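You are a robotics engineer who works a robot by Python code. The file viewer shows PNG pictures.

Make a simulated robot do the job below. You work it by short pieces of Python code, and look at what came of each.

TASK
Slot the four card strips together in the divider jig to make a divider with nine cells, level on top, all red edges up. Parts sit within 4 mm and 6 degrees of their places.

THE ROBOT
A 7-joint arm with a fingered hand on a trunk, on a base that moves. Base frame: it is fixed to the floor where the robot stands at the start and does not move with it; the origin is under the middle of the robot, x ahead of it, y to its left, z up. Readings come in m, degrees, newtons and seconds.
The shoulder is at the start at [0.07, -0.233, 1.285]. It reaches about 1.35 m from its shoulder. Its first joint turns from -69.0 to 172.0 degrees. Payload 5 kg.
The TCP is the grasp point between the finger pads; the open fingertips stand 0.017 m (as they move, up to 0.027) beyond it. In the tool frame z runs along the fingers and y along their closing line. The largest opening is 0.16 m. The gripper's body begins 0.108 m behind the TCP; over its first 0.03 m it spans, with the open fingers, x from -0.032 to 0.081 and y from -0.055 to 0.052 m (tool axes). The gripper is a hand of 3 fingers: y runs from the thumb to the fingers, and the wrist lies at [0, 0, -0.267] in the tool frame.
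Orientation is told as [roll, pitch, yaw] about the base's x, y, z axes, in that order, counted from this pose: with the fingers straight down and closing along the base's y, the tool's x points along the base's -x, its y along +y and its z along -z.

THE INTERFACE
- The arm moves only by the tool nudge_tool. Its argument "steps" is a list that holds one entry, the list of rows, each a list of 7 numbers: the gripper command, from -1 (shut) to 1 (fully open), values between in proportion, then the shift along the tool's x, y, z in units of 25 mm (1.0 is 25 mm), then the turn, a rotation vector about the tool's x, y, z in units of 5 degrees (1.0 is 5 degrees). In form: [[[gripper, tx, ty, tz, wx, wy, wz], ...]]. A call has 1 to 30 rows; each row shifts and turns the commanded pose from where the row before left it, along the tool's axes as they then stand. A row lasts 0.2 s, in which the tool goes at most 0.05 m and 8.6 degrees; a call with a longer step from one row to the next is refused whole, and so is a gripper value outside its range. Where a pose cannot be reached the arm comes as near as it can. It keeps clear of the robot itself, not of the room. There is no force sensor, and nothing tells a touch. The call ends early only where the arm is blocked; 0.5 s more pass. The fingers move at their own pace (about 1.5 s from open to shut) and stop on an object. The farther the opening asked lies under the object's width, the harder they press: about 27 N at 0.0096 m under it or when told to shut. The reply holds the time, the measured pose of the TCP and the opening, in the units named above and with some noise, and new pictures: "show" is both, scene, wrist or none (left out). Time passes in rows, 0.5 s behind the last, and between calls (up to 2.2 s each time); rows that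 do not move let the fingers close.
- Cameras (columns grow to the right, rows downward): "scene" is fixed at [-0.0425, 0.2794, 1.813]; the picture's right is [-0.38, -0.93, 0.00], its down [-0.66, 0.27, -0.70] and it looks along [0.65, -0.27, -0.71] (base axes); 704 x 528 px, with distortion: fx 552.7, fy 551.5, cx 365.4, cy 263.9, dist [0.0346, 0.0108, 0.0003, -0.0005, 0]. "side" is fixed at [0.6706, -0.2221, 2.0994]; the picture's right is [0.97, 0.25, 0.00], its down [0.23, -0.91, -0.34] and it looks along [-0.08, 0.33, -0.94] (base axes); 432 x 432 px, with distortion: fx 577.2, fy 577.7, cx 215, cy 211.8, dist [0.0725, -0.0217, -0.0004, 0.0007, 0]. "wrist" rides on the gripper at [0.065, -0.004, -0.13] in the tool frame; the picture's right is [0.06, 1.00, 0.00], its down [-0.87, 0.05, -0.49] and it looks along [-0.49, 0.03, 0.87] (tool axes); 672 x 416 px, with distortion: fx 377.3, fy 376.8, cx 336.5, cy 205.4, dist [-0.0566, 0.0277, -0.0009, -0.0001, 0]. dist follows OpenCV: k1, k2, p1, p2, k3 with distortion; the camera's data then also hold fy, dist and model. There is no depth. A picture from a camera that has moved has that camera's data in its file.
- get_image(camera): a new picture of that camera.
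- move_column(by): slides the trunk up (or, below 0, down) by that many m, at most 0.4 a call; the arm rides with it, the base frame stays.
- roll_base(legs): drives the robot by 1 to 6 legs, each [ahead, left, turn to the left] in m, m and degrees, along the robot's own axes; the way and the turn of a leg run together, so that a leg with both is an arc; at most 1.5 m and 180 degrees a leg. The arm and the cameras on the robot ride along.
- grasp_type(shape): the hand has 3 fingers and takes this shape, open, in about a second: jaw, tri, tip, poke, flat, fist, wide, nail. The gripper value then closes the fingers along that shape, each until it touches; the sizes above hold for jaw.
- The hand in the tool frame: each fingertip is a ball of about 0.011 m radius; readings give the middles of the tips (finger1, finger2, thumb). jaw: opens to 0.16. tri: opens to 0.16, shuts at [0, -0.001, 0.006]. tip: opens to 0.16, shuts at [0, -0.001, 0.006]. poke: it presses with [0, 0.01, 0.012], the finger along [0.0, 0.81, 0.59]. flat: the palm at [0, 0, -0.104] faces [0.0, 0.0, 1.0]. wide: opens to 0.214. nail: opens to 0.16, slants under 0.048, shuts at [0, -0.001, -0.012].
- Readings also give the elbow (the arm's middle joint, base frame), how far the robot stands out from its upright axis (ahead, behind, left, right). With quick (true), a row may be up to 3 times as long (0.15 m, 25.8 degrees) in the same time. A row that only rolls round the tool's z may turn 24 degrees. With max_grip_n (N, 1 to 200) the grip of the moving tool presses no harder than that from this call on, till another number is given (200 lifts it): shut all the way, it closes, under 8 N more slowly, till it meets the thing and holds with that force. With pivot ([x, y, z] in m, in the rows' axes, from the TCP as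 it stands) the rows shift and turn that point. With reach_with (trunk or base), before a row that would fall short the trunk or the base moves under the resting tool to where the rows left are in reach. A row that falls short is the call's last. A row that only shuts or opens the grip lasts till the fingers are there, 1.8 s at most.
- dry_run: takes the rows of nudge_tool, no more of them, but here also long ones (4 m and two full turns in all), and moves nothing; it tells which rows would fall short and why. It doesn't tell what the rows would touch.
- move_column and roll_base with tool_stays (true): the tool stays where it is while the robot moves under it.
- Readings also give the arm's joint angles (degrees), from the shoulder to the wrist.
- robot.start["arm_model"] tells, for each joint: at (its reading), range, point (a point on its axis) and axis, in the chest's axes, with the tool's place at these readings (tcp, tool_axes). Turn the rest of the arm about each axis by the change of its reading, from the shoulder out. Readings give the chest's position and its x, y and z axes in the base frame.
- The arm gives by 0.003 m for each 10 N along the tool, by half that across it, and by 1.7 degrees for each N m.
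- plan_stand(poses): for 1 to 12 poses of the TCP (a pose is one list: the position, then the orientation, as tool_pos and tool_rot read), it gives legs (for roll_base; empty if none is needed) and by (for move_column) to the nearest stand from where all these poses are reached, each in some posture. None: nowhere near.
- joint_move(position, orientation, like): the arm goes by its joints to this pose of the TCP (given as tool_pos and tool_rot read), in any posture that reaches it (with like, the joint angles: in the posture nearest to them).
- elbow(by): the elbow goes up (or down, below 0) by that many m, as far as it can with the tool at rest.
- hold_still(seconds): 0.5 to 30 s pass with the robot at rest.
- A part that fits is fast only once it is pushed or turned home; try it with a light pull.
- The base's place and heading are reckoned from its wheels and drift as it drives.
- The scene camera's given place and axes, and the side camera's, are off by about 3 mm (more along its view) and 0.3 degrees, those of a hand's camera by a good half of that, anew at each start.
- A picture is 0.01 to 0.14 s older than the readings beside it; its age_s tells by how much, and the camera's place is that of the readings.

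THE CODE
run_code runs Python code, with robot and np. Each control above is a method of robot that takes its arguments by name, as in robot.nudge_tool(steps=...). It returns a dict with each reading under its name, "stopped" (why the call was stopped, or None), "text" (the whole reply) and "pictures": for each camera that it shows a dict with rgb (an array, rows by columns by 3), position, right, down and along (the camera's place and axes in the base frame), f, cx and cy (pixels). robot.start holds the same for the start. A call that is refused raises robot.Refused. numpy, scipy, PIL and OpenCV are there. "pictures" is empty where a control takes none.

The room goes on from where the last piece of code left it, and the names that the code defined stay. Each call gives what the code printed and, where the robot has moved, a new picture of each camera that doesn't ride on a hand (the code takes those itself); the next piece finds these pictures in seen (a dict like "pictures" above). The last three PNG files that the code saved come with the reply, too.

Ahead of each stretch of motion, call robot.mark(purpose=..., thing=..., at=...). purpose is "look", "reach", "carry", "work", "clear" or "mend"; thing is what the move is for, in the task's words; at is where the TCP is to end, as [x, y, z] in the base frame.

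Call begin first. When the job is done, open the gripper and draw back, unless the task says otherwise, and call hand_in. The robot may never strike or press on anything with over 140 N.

Request:
begin()

```text
The code runs in /workdir/runs/start0.
t: 0.0
tool_pos: [0.6802, -0.6418, 1.1739]
tool_rot: [0.0, 0.1, 0.1]
width: 0.16
shape: jaw
fingertips: [[0.0151, 0.0896, 0.0076], [-0.0154, 0.0901, 0.0066], [-0.0008, -0.0925, 0.0051]]
joint angles: [-22.0, 130.5, 13.3, 96.2, -70.9, 34.9, 25.1]
elbow: [0.2425, -0.6576, 1.6143]
trunk travel left (down, up): [-0.675, 0.265]
robot x, y, heading: [0.0014, 0.0034, 0.0]
stands out: [0.737, 0.28, 0.28, 0.758]
chest position: [0.0041, -0.0081, 1.2849]
chest axes: [[1.0, 0.0, -0.0033], [0.0, 1.0, 0.0056], [0.0033, -0.0056, 1.0]]
at 0 s; pictures: scene, side
```

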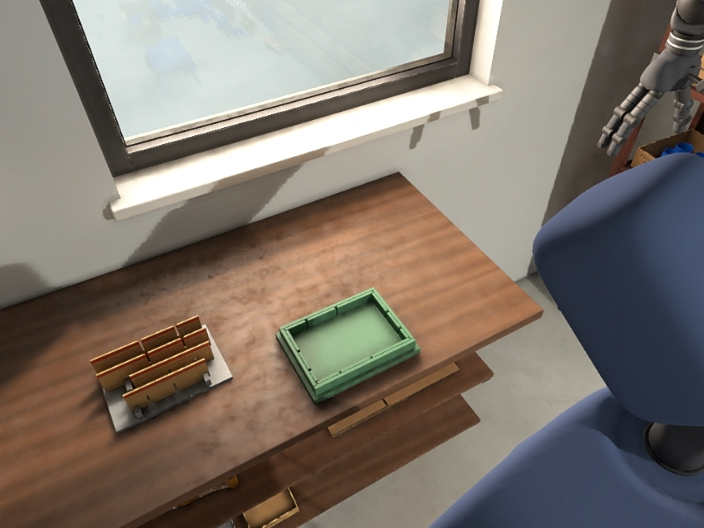

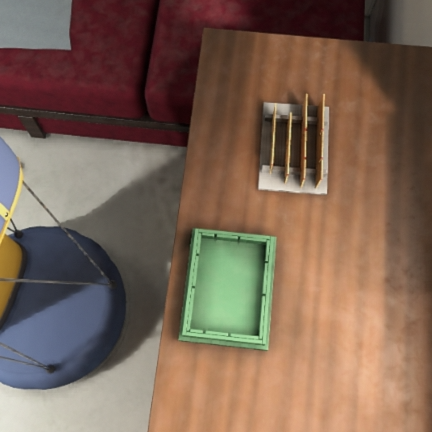

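```python
from PIL import Image
import cv2, json
print(robot.start.keys())
print(robot.start['arm_model'])
print(robot.start['text'])
P=robot.start['pictures']
for k,v in P.items():
    print(k,{a:(b if a!='rgb' else b.shape) for a,b in v.items()})
def crop(im,x0,y0,x1,y1,s,name):
    c=cv2.resize(im[y0:y1,x0:x1],None,fx=s,fy=s,interpolation=cv2.INTER_CUBIC)
    Image.fromarray(c).save(name)
crop(P['scene']['rgb'],80,300,250,440,6,'a.png')
crop(P['scene']['rgb'],265,275,435,415,6,'b.png')
crop(P['side']['rgb'],240,80,350,210,8,'c.png')
```

```text
dict_keys(['stopped', 'text', 't', 'tool_pos', 'tool_rot', 'width', 'shape', 'fingertips', 'joint angles', 'elbow', 'trunk travel left (down, up)', 'robot x, y, heading', 'stands out', 'chest position', 'chest axes', 'pictures', 'arm_model'])
{'at': [-22.02, 130.49, 13.28, 96.2, -70.94, 34.9, 25.11], 'range': [[-66.0, 170.0], [-23.0, 147.0], [-147.0, 147.0], [2.0, 144.0], [-84.0, 84.0], [-115.0, 115.0], [-172.0, 172.0]], 'point': [[0.0658, -0.1381, 0.0015], [0.0658, -0.226, 0.002], [0.1065, -0.3536, 0.1043], [0.2379, -0.6457, 0.3353], [0.6482, -0.5763, 0.2449], [0.6715, -0.6259, 0.1682], [0.6718, -0.6265, 0.1132]], 'axis': [[0.0, -1.0, 0.0056], [-0.9283, 0.0021, 0.3719], [0.2414, -0.7572, 0.607], [0.062, 0.6362, 0.769], [0.3447, -0.7367, 0.5817], [0.9056, 0.4242, 0.0006], [0.0055, -0.0103, -0.9999]], 'slides': [False, False, False, False, False, False, False], 'tcp': [0.673, -0.6286, -0.0985], 'tool_axes': [[-1.0, 0.0002, -0.0055], [0.0002, 0.9999, -0.0103], [0.0055, -0.0103, -0.9999]]}
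t: 0.0
tool_pos: [0.6802, -0.6418, 1.1739]
tool_rot: [0.0, 0.1, 0.1]
width: 0.16
shape: jaw
fingertips: [[0.0151, 0.0896, 0.0076], [-0.0154, 0.0901, 0.0066], [-0.0008, -0.0925, 0.0051]]
joint angles: [-22.0, 130.5, 13.3, 96.2, -70.9, 34.9, 25.1]
elbow: [0.2425, -0.6576, 1.6143]
trunk travel left (down, up): [-0.675, 0.265]
robot x, y, heading: [0.0014, 0.0034, 0.0]
stands out: [0.737, 0.28, 0.28, 0.758]
chest position: [0.0041, -0.0081, 1.2849]
chest axes: [[1.0, 0.0, -0.0033], [0.0, 1.0, 0.0056], [0.0033, -0.0056, 1.0]]
scene {'position': array([-0.0425,  0.2794,  1.813 ]), 'right': array([-0.3773, -0.9261,  0.    ]), 'down': array([-0.6585,  0.2683, -0.7031]), 'along': array([ 0.6511, -0.2653, -0.7111]), 'f': 552.7, 'cx': 365.4, 'cy': 263.9, 'fy': 551.5, 'dist': array([ 0.0346,  0.0108,  0.0003, -0.0005,  0.    ]), 'model': 'radial', 'age_s': 0.118, 'rgb': (528, 704, 3)}
wrist {'position': array([ 0.6158, -0.6453,  1.3065]), 'right': array([-0.0629,  0.9981,  0.003 ]), 'down': array([0.8697, 0.0534, 0.4907]), 'along': array([ 0.4895,  0.0335, -0.8714]), 'f': 377.3, 'cx': 336.5, 'cy': 205.4, 'fy': 376.8, 'dist': array([-0.0566,  0.0277, -0.0009, -0.0001,  0.    ]), 'model': 'radial', 'age_s': 0.11, 'rgb': (416, 672, 3)}
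side {'position': array([ 0.6706, -0.2221,  2.0994]), 'right': array([0.9693, 0.2458, 0.    ]), 'down': array([ 0.231 , -0.911 , -0.3416]), 'along': array([-0.084 ,  0.3311, -0.9398]), 'f': 577.2, 'cx': 215.0, 'cy': 211.8, 'fy': 577.7, 'dist': array([ 0.0725, -0.0217, -0.0004,  0.0007,  0.    ]), 'model': 'radial', 'age_s': 0.117, 'rgb': (432, 432, 3)}
at 0 s; pictures: a.png, b.png, c.png
```

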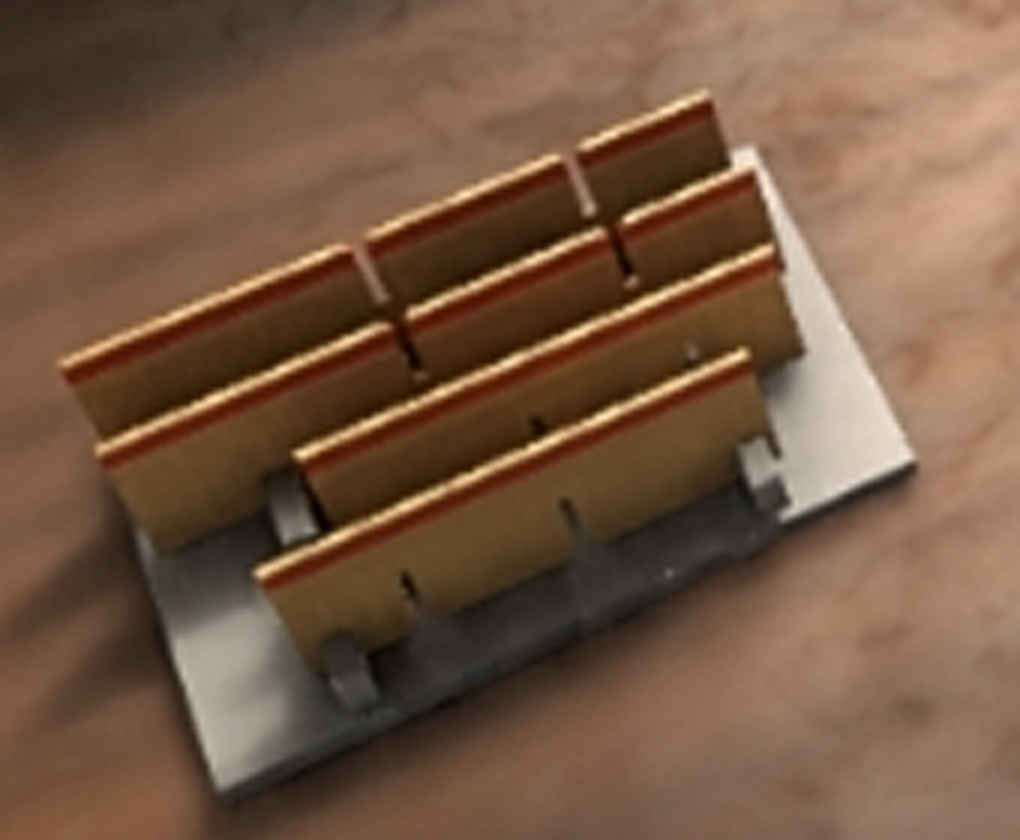

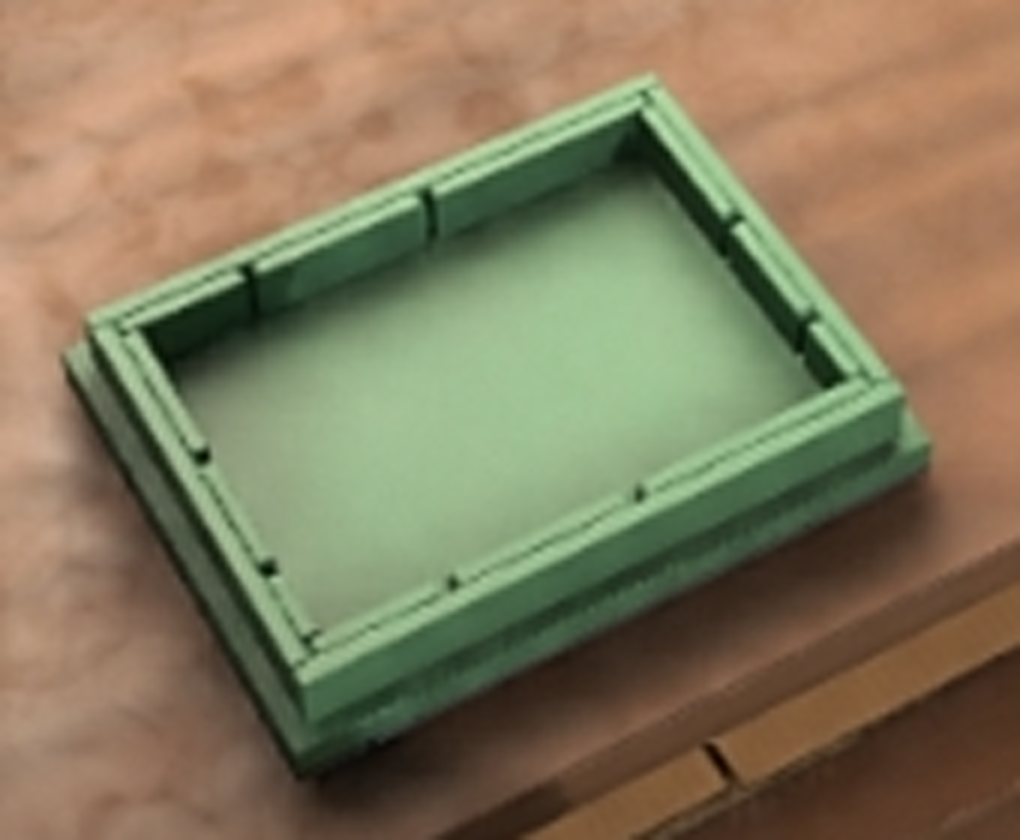

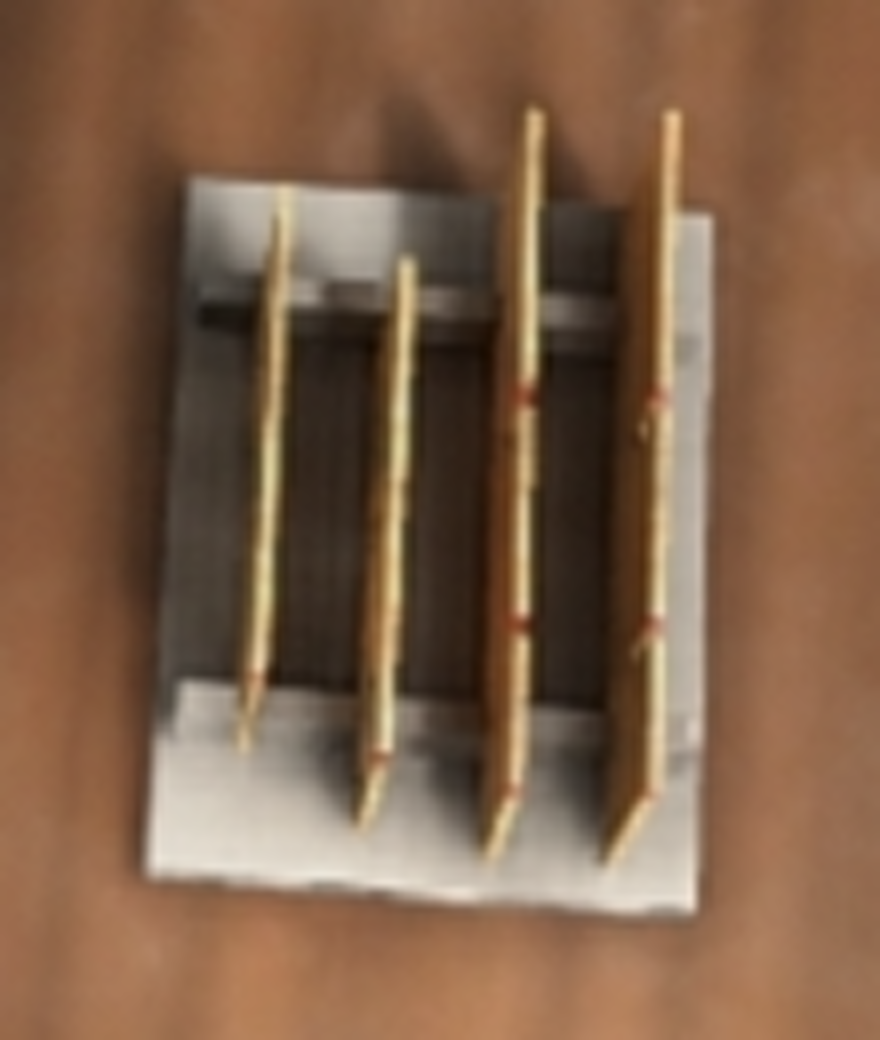

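```python
def grab(cam,n=6):
    ims=[];p=None
    for i in range(n):
        r=robot.get_image(camera=cam)
        p=r['pictures'][cam]; ims.append(p['rgb'].astype(np.float32))
    p=dict(p); p['f32']=np.mean(ims,0); p['rgb']=np.clip(p['f32']+.5,0,255).astype(np.uint8)
    return p
S0=grab('scene',10); D0=grab('side',10); W0=grab('wrist',2)
crop(D0['rgb'],170,215,290,360,7,'a.png')
crop(D0['rgb'],240,80,350,210,8,'b.png')
Image.fromarray(W0['rgb']).save('c.png')
r=robot.get_image(camera='side'); print(r['text'])
```

```text
taken
at 0 s; pictures: a.png, b.png, c.png
```

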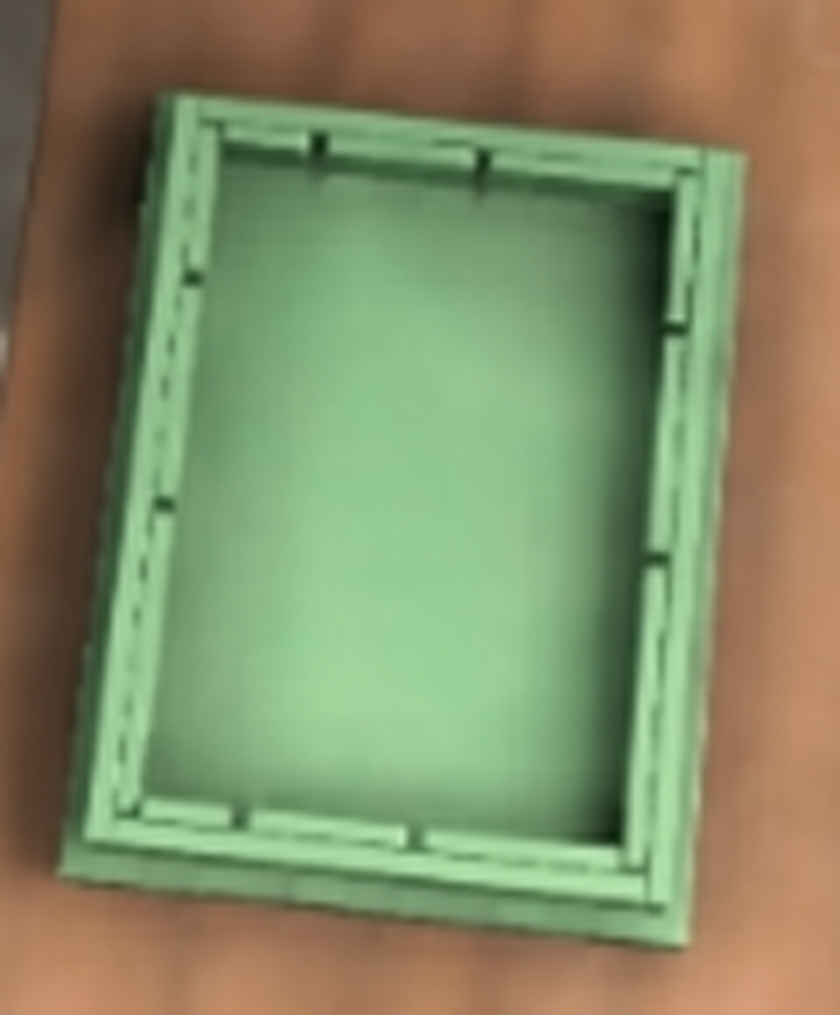

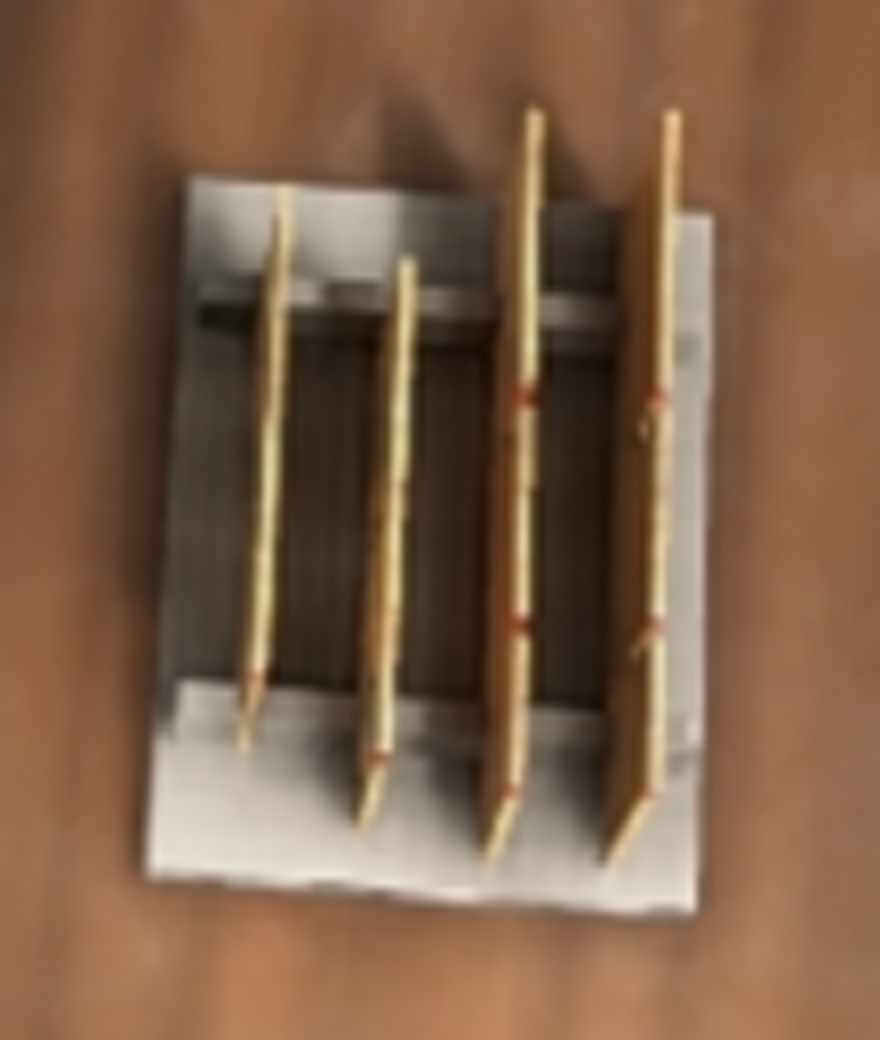

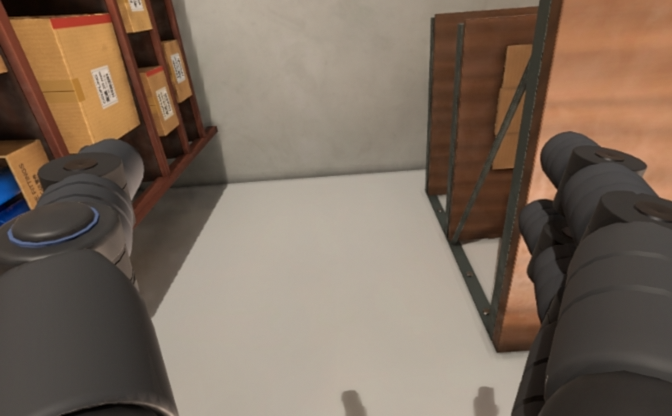

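```python
from scipy.optimize import least_squares
from scipy.spatial.transform import Rotation as Rot
np.set_printoptions(precision=4,suppress=True,linewidth=160)
def camR(c):
    R=np.array([c['right'],c['down'],c['along']],float)
    u,s,vt=np.linalg.svd(R); return u@vt
def Kof(c): return np.array([[c['f'],0,c['cx']],[0,c['fy'],c['cy']],[0,0,1.]])
def proj(c,X):
    X=np.atleast_2d(np.asarray(X,float)); p=(X-c['position'])@camR(c).T
    x=p[:,0]/p[:,2]; y=p[:,1]/p[:,2]; k1,k2,p1,p2,k3=c['dist']; r2=x*x+y*y
    f=1+k1*r2+k2*r2**2+k3*r2**3
    xd=x*f+2*p1*x*y+p2*(r2+2*x*x); yd=y*f+p1*(r2+2*y*y)+2*p2*x*y
    return np.c_[c['f']*xd+c['cx'],c['fy']*yd+c['cy']]
def ray(c,uv):
    n=cv2.undistortPoints(np.array(uv,float).reshape(-1,1,2),Kof(c),np.array(c['dist'],float)).reshape(-1,2)
    d=np.c_[n,np.ones(len(n))]@camR(c); return d/np.linalg.norm(d,axis=1)[:,None]
def onz(c,uv,z):
    d=ray(c,uv); t=(z-c['position'][2])/d[:,2]; return c['position']+d*t[:,None]
def tri(obs):
    A=np.zeros((3,3));b=np.zeros(3)
    for c,uv in obs:
        d=ray(c,uv)[0]; M=np.eye(3)-np.outer(d,d); A+=M; b+=M@c['position']
    X=np.linalg.solve(A,b)
    return X,[ (proj(c,X)[0]-np.array(uv)).round(2) for c,uv in obs]
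def un(x0,y0,s): return lambda u,v:(x0+(u+.5)/s-.5,y0+(v+.5)/s-.5)
sa=un(80,300,6); sb=un(265,275,6); dr=un(240,80,8); dj=un(170,215,7)
pts={
'L2 +y top':(sa(62,365),dr(673,110)),'L2 -y top':(sa(709,93),dr(655,790)),
'L2 slotA':(sa(358,243),dr(660,400)),'L2 slotB':(sa(570,153),dr(655,627)),
'L1 +y top':(sa(98,451),dr(537,108)),'L1 -y top':(sa(755,171),dr(515,786)),
'L1 slotA':(sa(398,320),dr(527,397)),'L1 slotB':(sa(613,226),dr(521,625)),
'S2 +y':(sa(296,456),dr(407,257)),'S2 -y':(sa(775,247),dr(383,752)),
'S1 +y':(sa(256,573),dr(286,186)),'S1 -y':(sa(748,351),dr(258,675)),
'rack c(-x,+y)':(sa(220,790),dr(190,178)),'rack c(-x,-y)':(sa(916,460),dr(147,873)),'rack c(+x,-y)':(sa(752,146),dr(697,910)),
'jig slot +y a':(sb(268,566),dj(319,143)),'jig slot +y b':(sb(203,455),dj(484,159)),
'jig slot -y a':(sb(808,318),dj(240,817)),'jig slot -y b':(sb(733,221),dj(416,836)),
'jig slot -x a':(sb(452,581),dj(192,277)),'jig slot -x b':(sb(640,491),dj(164,504)),
'jig slot +x a':(sb(247,270),dj(676,328)),'jig slot +x b':(sb(425,194),dj(657,559)),
'jig top(-x,+y)':(sb(303,684),dj(178,95)),'jig top(-x,-y)':(sb(903,392),dj(85,836)),'jig top(+x,-y)':(sb(652,72),dj(668,905)),'jig top(+x,+y)':(sb(86,320),dj(724,150)),
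'jig base(-x,-y)':(sb(932,441),dj(60,872)),'jig base(+x,+y)':(sb(62,355),dj(745,155)),
}
T={}
for k,(a,b) in pts.items():
    X,e=tri([(S0,a),(D0,b)]); T[k]=X; print(f'{k:18s}',X,e)
```

```text
L2 +y top          [0.7376 0.5381 0.918 ] [array([-1.92, -0.59]), array([-0.89,  1.32])]
L2 -y top          [0.7734 0.3269 0.9161] [array([-1.22, -0.4 ]), array([-0.74,  0.93])]
L2 slotA           [0.7521 0.4456 0.917 ] [array([-1.4 , -0.45]), array([-0.73,  1.01])]
L2 slotB           [0.764  0.3753 0.917 ] [array([-1.32, -0.43]), array([-0.75,  0.98])]
L1 +y top          [0.6991 0.5295 0.9177] [array([-1.93, -0.57]), array([-0.87,  1.3 ])]
L1 -y top          [0.7355 0.3192 0.9137] [array([-1.51, -0.48]), array([-0.9 ,  1.12])]
L1 slotA           [0.7151 0.4373 0.917 ] [array([-1.51, -0.47]), array([-0.78,  1.06])]
L1 slotB           [0.7275 0.3669 0.9165] [array([-1.4 , -0.44]), array([-0.78,  1.01])]
S2 +y              [0.6726 0.4724 0.9183] [array([-1.63, -0.48]), array([-0.77,  1.1 ])]
S2 -y              [0.6979 0.3189 0.9172] [array([-1.5 , -0.46]), array([-0.87,  1.08])]
S1 +y              [0.6338 0.4874 0.9178] [array([-1.52, -0.43]), array([-0.69,  0.98])]
S1 -y              [0.6594 0.3344 0.9164] [array([-1.2 , -0.36]), array([-0.67,  0.84])]
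rack c(-x,+y)      [0.6029 0.5179 0.8592] [array([-1.74, -0.45]), array([-0.76,  1.07])]
rack c(-x,-y)      [0.6412 0.294  0.8552] [array([-1.09, -0.31]), array([-0.63,  0.74])]
rack c(+x,-y)      [0.7972 0.3204 0.8561] [array([-1.37, -0.44]), array([-0.85,  1.04])]
jig slot +y a      [0.5752 0.1496 0.8903] [array([-1.03, -0.27]), array([-0.66,  0.69])]
jig slot +y b      [0.6263 0.1566 0.8904] [array([-1.29, -0.35]), array([-0.84,  0.9 ])]
jig slot -y a      [ 0.6033 -0.0582  0.8885] [array([-1.17, -0.25]), array([-0.9 ,  0.84])]
jig slot -y b      [ 0.6547 -0.0513  0.8879] [array([-1.44, -0.33]), array([-1.13,  1.08])]
jig slot -x a      [0.5471 0.0966 0.8909] [array([-1.59, -0.4 ]), array([-1.06,  1.04])]
jig slot -x b      [0.557  0.0258 0.8903] [array([-1.56, -0.37]), array([-1.11,  1.04])]
jig slot +x a      [0.6963 0.1182 0.8912] [array([-1.09, -0.3 ]), array([-0.76,  0.81])]
jig slot +x b      [0.7064 0.0471 0.8901] [array([-0.96, -0.25]), array([-0.71,  0.73])]
jig top(-x,+y)     [0.5281 0.1534 0.8912] [array([-1.23, -0.31]), array([-0.78,  0.79])]
jig top(-x,-y)     [ 0.5605 -0.0747  0.8899] [array([-1.09, -0.22]), array([-0.84,  0.75])]
jig top(+x,-y)     [ 0.7312 -0.0521  0.8897] [array([-1.16, -0.28]), array([-0.94,  0.93])]
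jig top(+x,+y)     [0.6982 0.1777 0.8896] [array([-1.49, -0.43]), array([-0.99,  1.1 ])]
jig base(-x,-y)    [ 0.5537 -0.084   0.8655] [array([-1.22, -0.25]), array([-0.94,  0.84])]
jig base(+x,+y)    [0.7059 0.1866 0.8643] [array([-1.21, -0.35]), array([-0.8 ,  0.89])]
at 0 s; pictures: none, as the robot has not moved
```

```python
R0=np.diag([-1.,1,-1])
def Rof(rpy): return Rot.from_euler('xyz',rpy,degrees=True).as_matrix()@R0
def rpy_of(R): return Rot.from_matrix(R@R0.T).as_euler('xyz',degrees=True)
def Ryaw(y): return Rof([0,0,y])
def rows_between(p0,Ra,p1,Rb,g,n,rv=None):
    rows=[]; 
    if rv is None: rv=Rot.from_matrix(Ra.T@Rb).as_rotvec()
    R=Ra.copy(); dp=(np.array(p1)-np.array(p0))/n
    for i in range(n):
        rows.append([g]+list(R.T@dp/0.025)+list(np.degrees(rv/n)/5)); R=R@Rot.from_rotvec(rv/n).as_matrix()
    return rows
def dry(way):
    p=np.array(st['tool_pos']); y=st['tool_rot'][2]; rows=[]
    for q,yy,n in way:
        rows+=rows_between(p,Ryaw(y),q,Ryaw(yy),1,n,rv=np.radians([0,0,-(yy-y)])); p=np.array(q); y=yy
    r=robot.dry_run(steps=[[[float(a) for a in b] for b in rows]]); return r
st=robot.start
r=dry([([0.62,0.0,1.1],90,4),([0.755,0.43,1.0],100,3),([0.755,0.43,0.91],100,1),([0.755,0.43,1.0],100,1),([0.64,0.05,1.0],-82,8),([0.64,0.05,0.91],-82,1)])
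print(r)
```

```text
{'stopped': None, 'text': 'would fall short: row 4, 5, 6, 7, 8, 9, 10, 11, 12, 13, 14, 15, 16, 17, 18 (row 4: joint 2, 5 at its end (1 is at the shoulder); short by 0.098 m and 13.0 degrees; another posture of the arm reaches the last pose; with reach_with the robot looks for a place from which the rows are in reach)\nfingertips at the last pose, as now bent (base frame): [[0.728, 0.078, 0.905], [0.732, 0.049, 0.905], [0.549, 0.038, 0.907]]', 'would fall short': 'row 4, 5, 6, 7, 8, 9, 10, 11, 12, 13, 14, 15, 16, 17, 18 (row 4: joint 2, 5 at its end (1 is at the shoulder); short by 0.098 m and 13.0 degrees; another posture of the arm reaches the last pose; with reach_with the robot looks for a place from which the rows are in reach)', 'fingertips at the last pose, as now bent (base frame)': [[0.728, 0.078, 0.905], [0.732, 0.049, 0.905], [0.549, 0.038, 0.907]], 'pictures': {}}
at 0 s; pictures: scene, side
```

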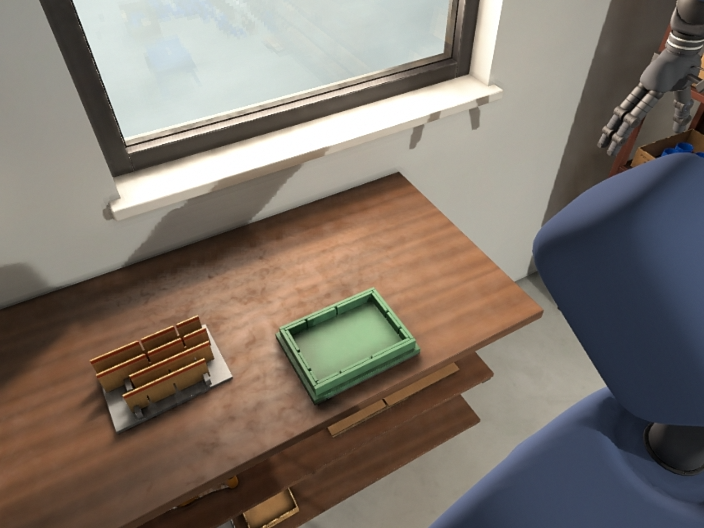

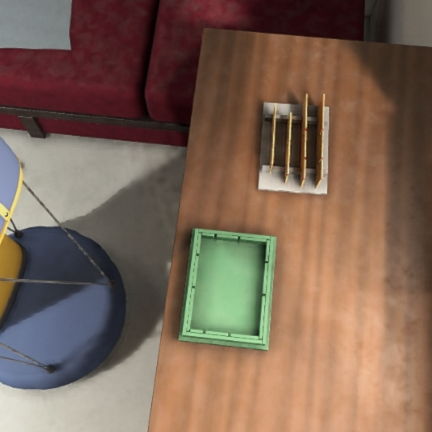

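```python
AM=robot.start['arm_model']
q_at=np.array(AM['at']); PT=np.array(AM['point']); AX=np.array(AM['axis']); AX/=np.linalg.norm(AX,axis=1)[:,None]
RG=np.array(AM['range']); tcp0=np.array(AM['tcp']); TA=np.array(AM['tool_axes']).T
u,s_,vt=np.linalg.svd(TA); TA=u@vt
def fk(q):
    R=np.eye(3); t=np.zeros(3); pts=[]; axs=[]
    for i in range(7):
        pts.append(R@PT[i]+t); axs.append(R@AX[i])
        Ri=Rot.from_rotvec(AX[i]*np.radians(q[i]-q_at[i])).as_matrix()
        t=t+R@(PT[i]-Ri@PT[i]); R=R@Ri
    return R@tcp0+t,R@TA,np.array(pts),np.array(axs)
ch=np.array(st['chest position']); CA=np.array(st['chest axes']).T
p,R,pts_,_=fk(st['joint angles']); print(ch+CA@p, rpy_of(CA@R), ch+CA@pts_[3])
def ik(pc,Rc,q0,w=0.002):
    mid=RG.mean(1); half=(RG[:,1]-RG[:,0])/2
    def f(q):
        p,R,_,_=fk(q)
        return np.r_[(p-pc)*10,Rot.from_matrix(R@Rc.T).as_rotvec()*3,w*10*((q-mid)/half)**3]
    r=least_squares(f,np.clip(q0,RG[:,0]+.1,RG[:,1]-.1),bounds=(RG[:,0],RG[:,1]))
    p,R,pp,_=fk(r.x)
    return r.x,np.linalg.norm(p-pc),pp[3]
goals=[([0.755,0.43,0.905],100),([0.64,0.05,0.915],-82),([0.645,0.41,0.905],100),([0.645,0.41,0.905],-80),([0.625,0.107,0.915],8),([0.625,0.107,0.915],188)]
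for off in ([0,0,0],[0,0,0.2],[0,0.4,0],[0,0.4,0.2],[0,0.6,0.1]):
    print(off)
    for g,y in goals:
        q,e,el=ik(np.array(g)-ch-off,Ryaw(y),np.array([20,100,0,80,-30,40,0.]))
        print('  ',g,y,q.round(0),round(e,4),(el+ch+off).round(2))
print(robot.plan_stand(poses=[g+[0,0,y] for g,y in goals])['text'])
```

```text
[ 0.6771 -0.6359  1.1811] [-0.2599 -0.1908  0.0378] [ 0.243  -0.6556  1.6159]
[0, 0, 0]
   [0.755, 0.43, 0.905] 100 [ 91. -23. -95.  49. -84.   4. -28.] 0.0094 [0.57 0.02 1.29]
   [0.64, 0.05, 0.915] -82 [ 93.  18. -96. 110. -84.   2. 172.] 0.0041 [ 0.61 -0.38  1.32]
   [0.645, 0.41, 0.905] 100 [ 105.  -22. -113.   74.  -66.   21.   -3.] 0.0 [0.56 0.01 1.41]
   [0.645, 0.41, 0.905] -80 [  98.  -20. -104.   71.  -76.   13.  172.] 0.0 [ 0.58 -0.    1.35]
   [0.625, 0.107, 0.915] 8 [-66. 147.  61. 126. -46.   5.  84.] 0.1219 [ 0.52 -0.51  1.47]
   [0.625, 0.107, 0.915] 188 [-66. 147.  61. 126. -46.   5. -96.] 0.1219 [ 0.52 -0.51  1.47]
[0, 0, 0.2]
   [0.755, 0.43, 0.905] 100 [ 71. -23. -88.  40. -79. -18. -39.] 0.0164 [0.55 0.02 1.33]
   [0.64, 0.05, 0.915] -82 [  87.   15. -113.  103.  -67.   -8.  169.] 0.0 [ 0.62 -0.34  1.44]
   [0.645, 0.41, 0.905] 100 [  82.  -23. -111.   61.  -70.    3.  -14.] 0.0 [0.57 0.02 1.41]
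   [0.645, 0.41, 0.905] -80 [  32.  -23.  -58.   69.   49. -111.    2.] 0.0071 [0.36 0.01 1.07]
   [0.625, 0.107, 0.915] 8 [  90.    7. -117.  101.  -63.   -5.   85.] 0.0 [ 0.63 -0.27  1.47]
   [0.625, 0.107, 0.915] 188 [  91.    7. -118.  101.  -62.   -5.  -95.] 0.0 [ 0.63 -0.27  1.48]
[0, 0.4, 0]
   [0.755, 0.43, 0.905] 100 [ 108.   13. -120.   98.  -63.   14.  -17.] 0.0 [0.6  0.07 1.44]
   [0.64, 0.05, 0.915] -82 [ 113.   55. -123.  119.  -72.    5.  143.] 0.0 [ 0.4  -0.28  1.41]
   [0.645, 0.41, 0.905] 100 [ 110.   17. -119.  114.  -62.    9.   -6.] 0.0 [0.59 0.03 1.46]
   [0.645, 0.41, 0.905] -80 [ 103.   20. -110.  113.  -71.    6.  172.] 0.0 [0.6  0.01 1.4 ]
   [0.625, 0.107, 0.915] 8 [-54. 138.  37. 124. -53.   8.  64.] 0.0 [ 0.44 -0.19  1.52]
   [0.625, 0.107, 0.915] 188 [ -54.  138.   36.  124.  -53.    8. -116.] 0.0 [ 0.44 -0.19  1.52]
[0, 0.4, 0.2]
   [0.755, 0.43, 0.905] 100 [  89.   13. -117.   88.  -63.   -0.  -25.] 0.0 [0.62 0.07 1.46]
   [0.64, 0.05, 0.915] -82 [  85.   55. -111.  110.  -67.  -11.  136.] 0.0 [ 0.42 -0.27  1.45]
   [0.645, 0.41, 0.905] 100 [  89.   17. -118.  104.  -62.   -7.  -14.] 0.0 [0.62 0.04 1.46]
   [0.645, 0.41, 0.905] -80 [  86.   18. -113.  104.  -67.   -9.  164.] 0.0 [0.61 0.02 1.44]
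   [0.625, 0.107, 0.915] 8 [  87.   50. -115.  113.  -65.  -12.   53.] 0.0 [ 0.46 -0.24  1.45]
   [0.625, 0.107, 0.915] 188 [  88.   49. -116.  114.  -65.  -12. -126.] 0.0 [ 0.46 -0.24  1.46]
[0, 0.6, 0.1]
   [0.755, 0.43, 0.905] 100 [  99.   32. -119.  101.  -64.    3.  -32.] 0.0 [0.56 0.1  1.45]
   [0.64, 0.05, 0.915] -82 [  97.   71. -114.  106.  -73.   -2.  116.] 0.0 [ 0.29 -0.15  1.4 ]
   [0.645, 0.41, 0.905] 100 [  99.   38. -120.  116.  -65.   -3.  -25.] 0.0 [0.53 0.04 1.45]
   [0.645, 0.41, 0.905] -80 [  98.   39. -117.  116.  -67.   -4.  155.] 0.0 [0.53 0.04 1.43]
   [0.625, 0.107, 0.915] 8 [  98.   68. -116.  112.  -72.   -3.   34.] 0.0 [ 0.31 -0.14  1.41]
   [0.625, 0.107, 0.915] 188 [ -53.  129.   16.  114.  -43.    6. -138.] 0.0 [ 0.38 -0.06  1.58]
legs: [[0.15, 0.0, 0.0]]
by: 0.0
at 0 s; pictures: scene, side
```

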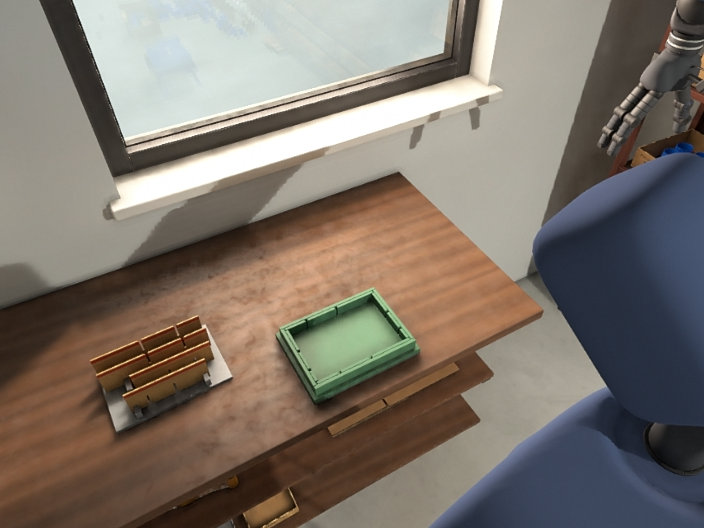

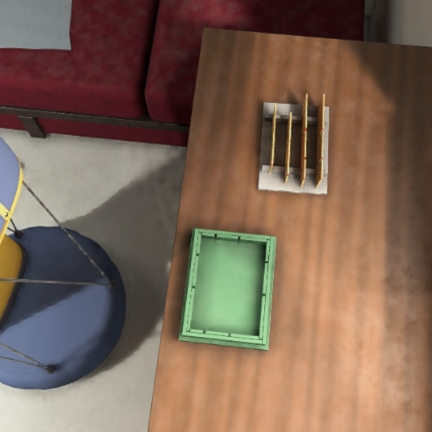

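```python
for z in (0.0,0.2,0.45):
    print('couch',z,onz(D0,[(0,110),(100,118),(190,125),(30,137),(180,146)],z).round(2).tolist())
print('table edge',onz(D0,[(203,29),(175,235),(148,431)],0.85).round(3).tolist(), onz(S0,[(542,313),(399,172),(135,527),(0,308)],0.85).round(3).tolist())
print('sill',onz(S0,[(112,212),(502,92)],1.0).round(2).tolist())
print('base',onz(D0,[(126,300),(50,226),(50,388)],0.25).round(2).tolist())
crop(D0['rgb'],0,0,220,432,2.4,'a.png')
def to_stand(g,y,sx,sy,th,dz=0):
    c,s=np.cos(np.radians(th)),np.sin(np.radians(th)); d=np.array(g)-[sx,sy,dz]
    return [c*d[0]+s*d[1],-s*d[0]+c*d[1],d[2]],y-th
def margin(q): return np.minimum(q-RG[:,0],RG[:,1]-q)
for stand in [(0,0,45,0),(0,0,60,0),(0,0.2,45,0),(0,0.2,60,0),(0,0.1,75,0),(0,0.3,30,0),(0,0.3,45,0.1)]:
    print(stand)
    for g,y in goals[:3]+goals[4:]:
        gg,yy=to_stand(g,y,*stand)
        q,e,el=ik(np.array(gg)-ch,Ryaw(yy),np.array(st['joint angles']))
        q2,e2,el2=ik(np.array(gg)-ch,Ryaw(yy),np.array([100,50,-115,100,-65,0,30.]))
        print('  ',np.round(gg,2),yy,q.round(0),round(e,4),'|',q2.round(0),round(e2,4))
```

```text
couch 0.0 [[-0.48, 0.73, 0.0], [-0.07, 0.8, 0.0], [0.29, 0.86, 0.0], [-0.32, 0.64, 0.0], [0.28, 0.76, 0.0]]
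couch 0.2 [[-0.37, 0.64, 0.2], [-0.0, 0.7, 0.2], [0.33, 0.75, 0.2], [-0.22, 0.56, 0.2], [0.31, 0.66, 0.2]]
couch 0.45 [[-0.23, 0.53, 0.45], [0.09, 0.58, 0.45], [0.37, 0.63, 0.45], [-0.11, 0.46, 0.45], [0.36, 0.55, 0.45]]
table edge [[0.406, 0.697, 0.85], [0.485, 0.142, 0.85], [0.543, -0.268, 0.85]] [[0.546, -0.388, 0.85], [1.154, -0.314, 0.85], [0.417, 0.502, 0.85], [1.019, 0.728, 0.85]]
sill [[1.07, 0.44, 1.0], [1.21, -0.67, 1.0]]
base [[0.3, 0.07, 0.25], [-0.02, 0.24, 0.25], [0.16, -0.25, 0.25]]
(0, 0, 45, 0)
   [ 0.84 -0.23  0.9 ] 55 [-66. 147.  48.  97. -56.  16.   7.] 0.0181 | [ 108.   32. -123.   91.  -66.   15.    3.] 0.0
   [ 0.49 -0.42  0.92] -127 [-66. 100.  60. 132. -78.   2. 172.] 0.028 | [ 86.  81. -89. 132. -84.   1. 172.] 0.0271
   [ 0.75 -0.17  0.9 ] 55 [-66. 147.  52. 109. -58.  11.  18.] 0.0145 | [ 109.   32. -122.  106.  -65.   10.   16.] 0.0
   [ 0.52 -0.37  0.92] -37 [-43. 129.  24. 135. -53.   3. 105.] 0.0 | [ 116.   65. -124.  135.  -75.    0.  104.] 0.0
   [ 0.52 -0.37  0.92] 143 [-43. 129.  24. 135. -53.   3. -75.] 0.0 | [ 116.   65. -124.  135.  -75.    0.  -76.] 0.0
(0, 0, 60, 0)
   [ 0.75 -0.44  0.9 ] 40 [-55. 136.  29. 102. -51.  17.  11.] 0.0 | [ 110.   54. -124.  100.  -71.    9.    5.] 0.0
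   [ 0.36 -0.53  0.92] -142 [ 90. 103. -94. 138. -84.   0. 172.] 0.0229 | [ 90. 103. -94. 138. -84.   0. 172.] 0.0229
   [ 0.68 -0.35  0.9 ] 40 [-54. 137.  33. 115. -52.  11.  23.] 0.0 | [ 112.   53. -123.  114.  -70.    6.   18.] 0.0
   [ 0.41 -0.49  0.92] -52 [-14. 117. -10. 141. -54.  -1. 104.] 0.0 | [-14. 117. -10. 141. -54.  -1. 104.] 0.0
   [ 0.41 -0.49  0.92] 128 [-14. 117. -10. 141. -54.  -1. -76.] 0.0 | [ 141.   85. -147.  140.  -84.   -2.  -75.] 0.0125
(0, 0.2, 45, 0)
   [ 0.7  -0.37  0.9 ] 55 [-54. 137.  32. 112. -52.  13.   5.] 0.0 | [ 111.   53. -123.  111.  -70.    7.    0.] 0.0
   [ 0.35 -0.56  0.92] -127 [  9. 118. -37. 140. -53.  -0. 166.] 0.0 | [  9. 118. -37. 140. -53.  -0. 166.] 0.0
   [ 0.6  -0.31  0.9 ] 55 [-53. 137.  34. 126. -52.   6.  17.] 0.0 | [ 112.   53. -123.  125.  -70.    3.   14.] 0.0
   [ 0.38 -0.51  0.92] -37 [ -5. 117. -20. 142. -53.  -1.  85.] 0.0 | [ -5. 117. -20. 142. -53.  -1.  85.] 0.0
   [ 0.38 -0.51  0.92] 143 [ -5. 117. -20. 142. -53.  -1. -95.] 0.0 | [ 139.   85. -147.  141.  -84.   -3.  -89.] 0.04
(0, 0.2, 60, 0)
   [ 0.58 -0.54  0.9 ] 40 [-35. 122.   9. 119. -52.   9.   5.] 0.0 | [ 112.   77. -120.  117.  -81.    1.   -1.] 0.0
   [ 0.19 -0.63  0.92] -142 [ 38. 130. -75. 142. -49.  -1. 158.] 0.0 | [ 38. 130. -75. 142. -49.  -1. 158.] 0.0
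   [ 0.5  -0.45  0.9 ] 40 [-35. 122.  12. 132. -53.   3.  16.] 0.0 | [ 113.   76. -120.  132.  -80.   -1.   14.] 0.0
   [ 0.23 -0.59  0.92] -52 [  0. 136. -59. 144. -21.  -2.  77.] 0.0027 | [  0. 136. -59. 144. -21.  -2.  77.] 0.0027
   [ 0.23 -0.59  0.92] 128 [   0.  136.  -59.  144.  -21.   -2. -103.] 0.0026 | [   0.  136.  -59.  144.  -21.   -2. -103.] 0.0026
(0, 0.1, 75, 0)
   [ 0.51 -0.64  0.9 ] 25 [-17. 116. -11. 117. -53.  10.   7.] 0.0 | [ 141.   87. -147.  114.  -84.    0.    1.] 0.0061
   [ 0.12 -0.63  0.92] -157 [ 38. 137. -85. 143. -41.  -2. 164.] 0.0 | [ 38. 137. -85. 143. -41.  -2. 164.] 0.0
   [ 0.47 -0.54  0.9 ] 25 [-18. 117.  -8. 130. -54.   4.  19.] 0.0 | [ 141.   87. -147.  129.  -84.   -1.   16.] 0.001
   [ 0.17 -0.6   0.92] -67 [ -5. 140. -71. 144.  -7.  -2.  82.] 0.0072 | [ -5. 140. -71. 144.  -7.  -2.  82.] 0.0072
   [ 0.17 -0.6   0.92] 113 [ -5. 140. -71. 144.  -7.  -2. -98.] 0.0071 | [ -5. 140. -71. 144.  -7.  -2. -98.] 0.0071
(0, 0.3, 30, 0)
   [ 0.72 -0.26  0.9 ] 70 [-60. 144.  41. 111. -54.  13.  -1.] 0.0 | [ 110.   42. -123.  110.  -67.    8.   -5.] 0.0
   [ 0.43 -0.54  0.92] -112 [ -9. 116. -14. 135. -55.   2. 156.] 0.0 | [ -9. 116. -14. 135. -55.   2. 156.] 0.0
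   [ 0.61 -0.23  0.9 ] 70 [-58. 143.  42. 125. -54.   6.   9.] 0.0 | [ 111.   44. -122.  125.  -67.    3.    7.] 0.0
   [ 0.44 -0.48  0.92] -22 [-22. 118.  -1. 138. -54.   1.  75.] 0.0 | [ 125.   84. -129.  137.  -84.   -1.   74.] 0.0001
   [ 0.44 -0.48  0.92] 158 [ -22.  118.   -1.  138.  -54.    1. -105.] 0.0 | [ 125.   84. -129.  137.  -84.   -1. -106.] 0.0001
(0, 0.3, 45, 0.1)
   [ 0.63 -0.44  0.8 ] 55 [-57. 131.  22. 116. -44.   3.  -0.] 0.0 | [  98.   64. -117.  114.  -70.   -4.   -7.] 0.0
   [ 0.28 -0.63  0.82] -127 [ 25. 114. -68. 134. -46.  -9. 149.] 0.0 | [ 25. 114. -68. 134. -46.  -9. 149.] 0.0
   [ 0.53 -0.38  0.8 ] 55 [-57. 131.  23. 129. -45.  -6.   9.] 0.0 | [  97.   65. -118.  128.  -71.  -10.    5.] 0.0
   [ 0.31 -0.58  0.82] -37 [  9. 112. -51. 137. -46. -11.  68.] 0.0 | [  9. 112. -51. 137. -46. -11.  68.] 0.0
   [ 0.31 -0.58  0.82] 143 [   8.  112.  -51.  137.  -45.  -11. -112.] 0.0 | [   8.  112.  -51.  137.  -45.  -11. -112.] 0.0
at 0 s; pictures: a.png
```

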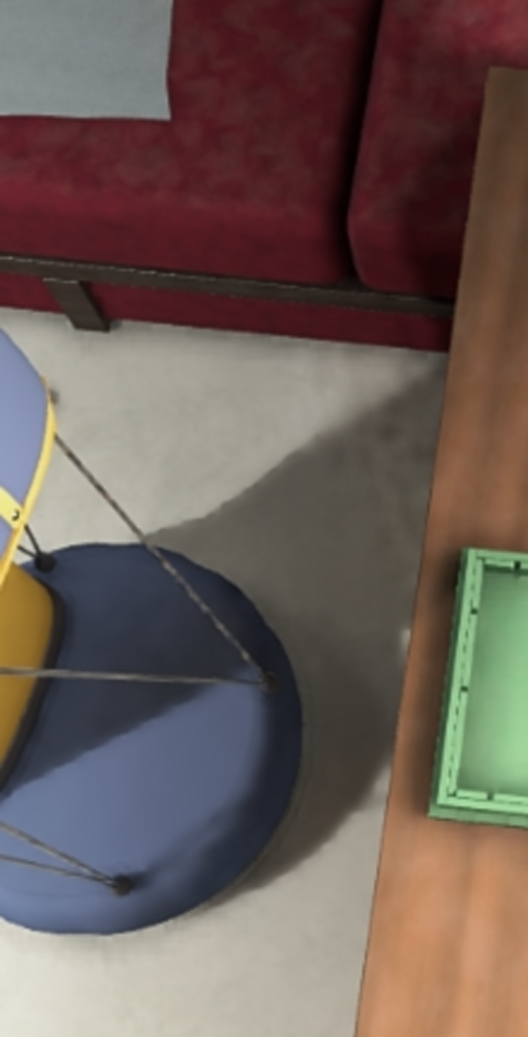

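```python
import time
def rv2R(a,t):
    K=np.array([[0,-a[2],a[1]],[a[2],0,-a[0]],[-a[1],a[0],0]]); return np.eye(3)+np.sin(t)*K+(1-np.cos(t))*K@K
def fk(q):
    R=np.eye(3); t=np.zeros(3); pts=[]; axs=[]
    for i in range(7):
        pts.append(R@PT[i]+t); axs.append(R@AX[i])
        Ri=rv2R(AX[i],np.radians(q[i]-q_at[i]))
        t=t+R@(PT[i]-Ri@PT[i]); R=R@Ri
    return R@tcp0+t,R@TA,np.array(pts),np.array(axs)
def ikm(pc,Rc,q0,it=60):
    q=np.array(q0,float)
    for k in range(it):
        p,R,pp,aa=fk(q)
        e=np.r_[pc-p,Rot.from_matrix(Rc@R.T).as_rotvec()]
        J=np.r_[np.cross(aa,p-pp).T,aa.T]
        Ji=J.T@np.linalg.inv(J@J.T+1e-4*np.eye(6))
        g=np.exp(np.clip(-(q-RG[:,0])/12,-50,3))-np.exp(np.clip(-(RG[:,1]-q)/12,-50,3))
        dq=Ji@e+(np.eye(7)-Ji@J)@g*0.25
        m=np.abs(dq).max()
        if m>0.25: dq*=0.25/m
        q+=np.degrees(dq)
        if m<2e-3: break
    return q,np.linalg.norm(e)
gl=[([0.755,0.43,0.905],100),([0.755,0.43,1.0],100),([0.59,0.045,0.915],-82),([0.64,0.05,1.0],-82),([0.645,0.41,0.905],100),([0.625,0.107,0.915],8),([0.635,0.03,0.915],188)]
res=[];t0=time.time()
for sx in (-0.25,-0.12,0,0.1):
  for sy in (0,0.2):
    for th in (30,45,60,75):
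      for dz in (0,0.15):
        ms=[];qs=[]
        for g,y in gl:
            gg,yy=to_stand(g,y,sx,sy,th,dz)
            q0=np.array([-35,125,15,110,-55,10,90-y+0.])
            q,e=ikm(np.array(gg)-ch,Ryaw(yy),q0,30)
            ms.append(margin(q).min()-e*500); qs.append(q)
        res.append((min(ms),sx,sy,th,dz,np.array(qs)))
res.sort(key=lambda r:-r[0]); print(time.time()-t0)
for r in res[:14]: print(np.round(r[:5],2), r[5].min(0).round(0), r[5].max(0).round(0))
```

```text
1.5480797290802002
[19.87 -0.25  0.2  75.    0.15] [ -29.  102.  -99.   83.  -52.    7. -119.] [ 31. 127. -11. 112. -12.  20. 150.]
[19.59 -0.25  0.2  60.    0.  ] [ -46.  119.  -65.   85.  -56.   12. -124.] [ 28. 126.  10. 117. -44.  31. 148.]
[14.53 -0.12  0.2  75.    0.15] [ -11.  103. -103.  103.  -50.   -5. -119.] [ 28. 132. -29. 126.  -6.  11. 151.]
[11.29 -0.25  0.   75.    0.  ] [ -46.  119.  -71.   76.  -59.   10. -110.] [ 38. 126.   4. 118. -42.  36. 161.]
[10.57 -0.12  0.2  60.    0.  ] [ -38.  119.  -72.  104.  -58.    4. -119.] [ 37. 130.  10. 133. -44.  22. 154.]
[ 9.72 -0.12  0.2  60.    0.15] [ -56.  114.  -75.   99.  -49.   -7. -118.] [ 26. 124.  11. 127. -25.  14. 154.]
[ 9.33 -0.25  0.2  75.    0.  ] [ -10.  113.  -91.   89.  -54.   15. -125.] [ 40. 138. -27. 117. -31.  29. 146.]
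[ 8.79 -0.12  0.2  45.    0.  ] [ -56.  114.  -35.   97.  -60.    4. -115.] [ 11. 138.  30. 131. -50.  25. 160.]
[ 5.92  0.    0.2  75.    0.15] [ -13.  104. -108.  117.  -51.  -18. -122.] [ 21. 134. -28. 138.   2.   3. 149.]
[ 4.48  0.    0.2  60.    0.15] [ -56.  114.  -79.  114.  -50.  -20. -117.] [ 25. 126.  13. 140. -20.   5. 157.]
[ 4.35 -0.25  0.2  45.    0.  ] [ -62.  113.  -22.   77.  -59.   11. -122.] [ -4. 142.  27. 114. -48.  34. 151.]
[ 3.66 -0.25  0.2  60.    0.15] [ -62.  110.  -68.   81.  -44.    4. -122.] [ 20. 128.  10. 112. -30.  25. 149.]
[ 3.25 -0.25  0.   60.    0.  ] [ -63.  109.  -30.   68.  -63.    9. -109.] [  8. 141.  23. 116. -45.  40. 164.]
[ 2.83 -0.12  0.   75.    0.15] [ -56.  113.  -80.   90.  -49.   -9. -102.] [ 38. 122.   8. 129. -25.  18. 169.]
at 0 s; pictures: none, as the robot has not moved
```

```python
res2=[]
for sx in (-0.15,-0.075,0,0.075):
  for sy in (0,0.1,0.2,0.25):
    for th in (0,10,20,30,40,50):
      for dz in (0,0.1,0.2):
        ms=[];qs=[]
        for g,y in gl:
            gg,yy=to_stand(g,y,sx,sy,th,dz)
            q0=np.array([100,40,-115,100,-65,0,80-y+0.])
            q,e=ikm(np.array(gg)-ch,Ryaw(yy),q0,30)
            ms.append(margin(q).min()-e*500); qs.append(q)
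        res2.append((min(ms),sx,sy,th,dz,np.array(qs)))
res2.sort(key=lambda r:-r[0])
for r in res2[:14]: print(np.round(r[:5],2), r[5].min(0).round(0), r[5].max(0).round(0))
print()
for r in [r for r in res2 if r[1]>=0][:10]: print(np.round(r[:5],2), r[5].min(0).round(0), r[5].max(0).round(0))
```

```text
[18.31 -0.15  0.2  10.    0.2 ] [  86.   -2. -121.   50.  -66.   -6. -124.] [  98.   44. -117.  104.  -61.   20.  150.]
[18.26 -0.15  0.25 10.    0.2 ] [  87.    4. -121.   57.  -66.   -6. -128.] [  99.   48. -118.  104.  -61.   18.  146.]
[17.92 -0.08  0.25  0.    0.2 ] [  87.   -5. -121.   63.  -65.   -8. -124.] [  98.   38. -118.  109.  -60.   16.  150.]
[17.48 -0.08  0.25  0.    0.1 ] [  96.   -4. -122.   70.  -66.   -2. -120.] [ 109.   39. -118.  114.  -62.   23.  155.]
[17.4  -0.08  0.25 10.    0.2 ] [  89.    8. -121.   72.  -66.  -11. -123.] [  99.   52. -118.  114.  -61.   13.  152.]
[17.25 -0.15  0.2  20.    0.2 ] [  88.   13. -121.   62.  -67.   -9. -123.] [ 100.   58. -116.  109.  -61.   16.  151.]
[16.64 -0.15  0.25 20.    0.2 ] [  88.   18. -121.   67.  -67.   -9. -128.] [ 100.   63. -116.  109.  -61.   14.  146.]
[16.25 -0.15  0.2  10.    0.1 ] [  95.    0. -124.   58.  -68.   -0. -121.] [ 109.   45. -119.  109.  -62.   27.  154.]
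[16.02 -0.15  0.25 50.    0.2 ] [  70.   61. -121.   88.  -68.  -12. -132.] [100. 105. -93. 118. -58.   4. 142.]
[15.76 -0.08  0.25 50.    0.2 ] [  67.   63. -121.   99.  -68.  -17. -128.] [100. 109. -94. 126. -55.  -0. 147.]
[15.66 -0.15  0.25 10.    0.1 ] [  96.    5. -123.   64.  -68.   -0. -125.] [ 110.   50. -120.  109.  -62.   25.  150.]
[15.58 -0.08  0.2  10.    0.2 ] [  88.    3. -120.   67.  -66.  -11. -118.] [  98.   47. -117.  113.  -61.   15.  156.]
[15.57 -0.08  0.25 20.    0.2 ] [  87.   21. -121.   80.  -68.  -14. -123.] [ 100.   66. -116.  118.  -61.   10.  152.]
[15.52  0.    0.25  0.    0.2 ] [  88.   -2. -121.   77.  -66.  -14. -118.] [  98.   41. -117.  118.  -61.   11.  156.]

[15.52  0.    0.25  0.    0.2 ] [  88.   -2. -121.   77.  -66.  -14. -118.] [  98.   41. -117.  118.  -61.   11.  156.]
[13.86  0.    0.25 10.    0.2 ] [  87.   10. -121.   84.  -67.  -17. -118.] [  99.   54. -118.  123.  -61.    9.  158.]
[13.59  0.    0.25 20.    0.2 ] [  84.   23. -121.   91.  -69.  -20. -118.] [ 100.   68. -116.  127.  -61.    6.  158.]
[11.06  0.    0.25  0.    0.1 ] [  98.   -2. -122.   83.  -67.   -6. -114.] [ 110.   42. -118.  124.  -61.   19.  161.]
[11.05  0.    0.25 40.    0.2 ] [  72.   49. -121.  103.  -72.  -23. -122.] [ 100.   98. -100.  133.  -59.   -1.  155.]
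[11.03  0.    0.2   0.    0.2 ] [  87.   -7. -121.   71.  -66.  -14. -114.] [  97.   36. -116.  118.  -61.   13.  161.]
[10.32  0.    0.25 30.    0.2 ] [  79.   36. -121.   97.  -74.  -22. -119.] [ 100.   83. -112.  130.  -62.    2.  157.]
[ 9.55  0.    0.2  40.    0.2 ] [  74.   44. -121.   99.  -74.  -24. -115.] [ 100.   92. -107.  133.  -61.    1.  162.]
[ 9.47  0.    0.25 10.    0.1 ] [  99.   11. -123.   90.  -70.   -9. -113.] [ 112.   55. -120.  129.  -61.   16.  163.]
[ 9.31  0.    0.25 50.    0.2 ] [  64.   63. -121.  108.  -69.  -23. -125.] [100. 112. -95. 135. -51.  -4. 151.]
at 0 s; pictures: none, as the robot has not moved
```

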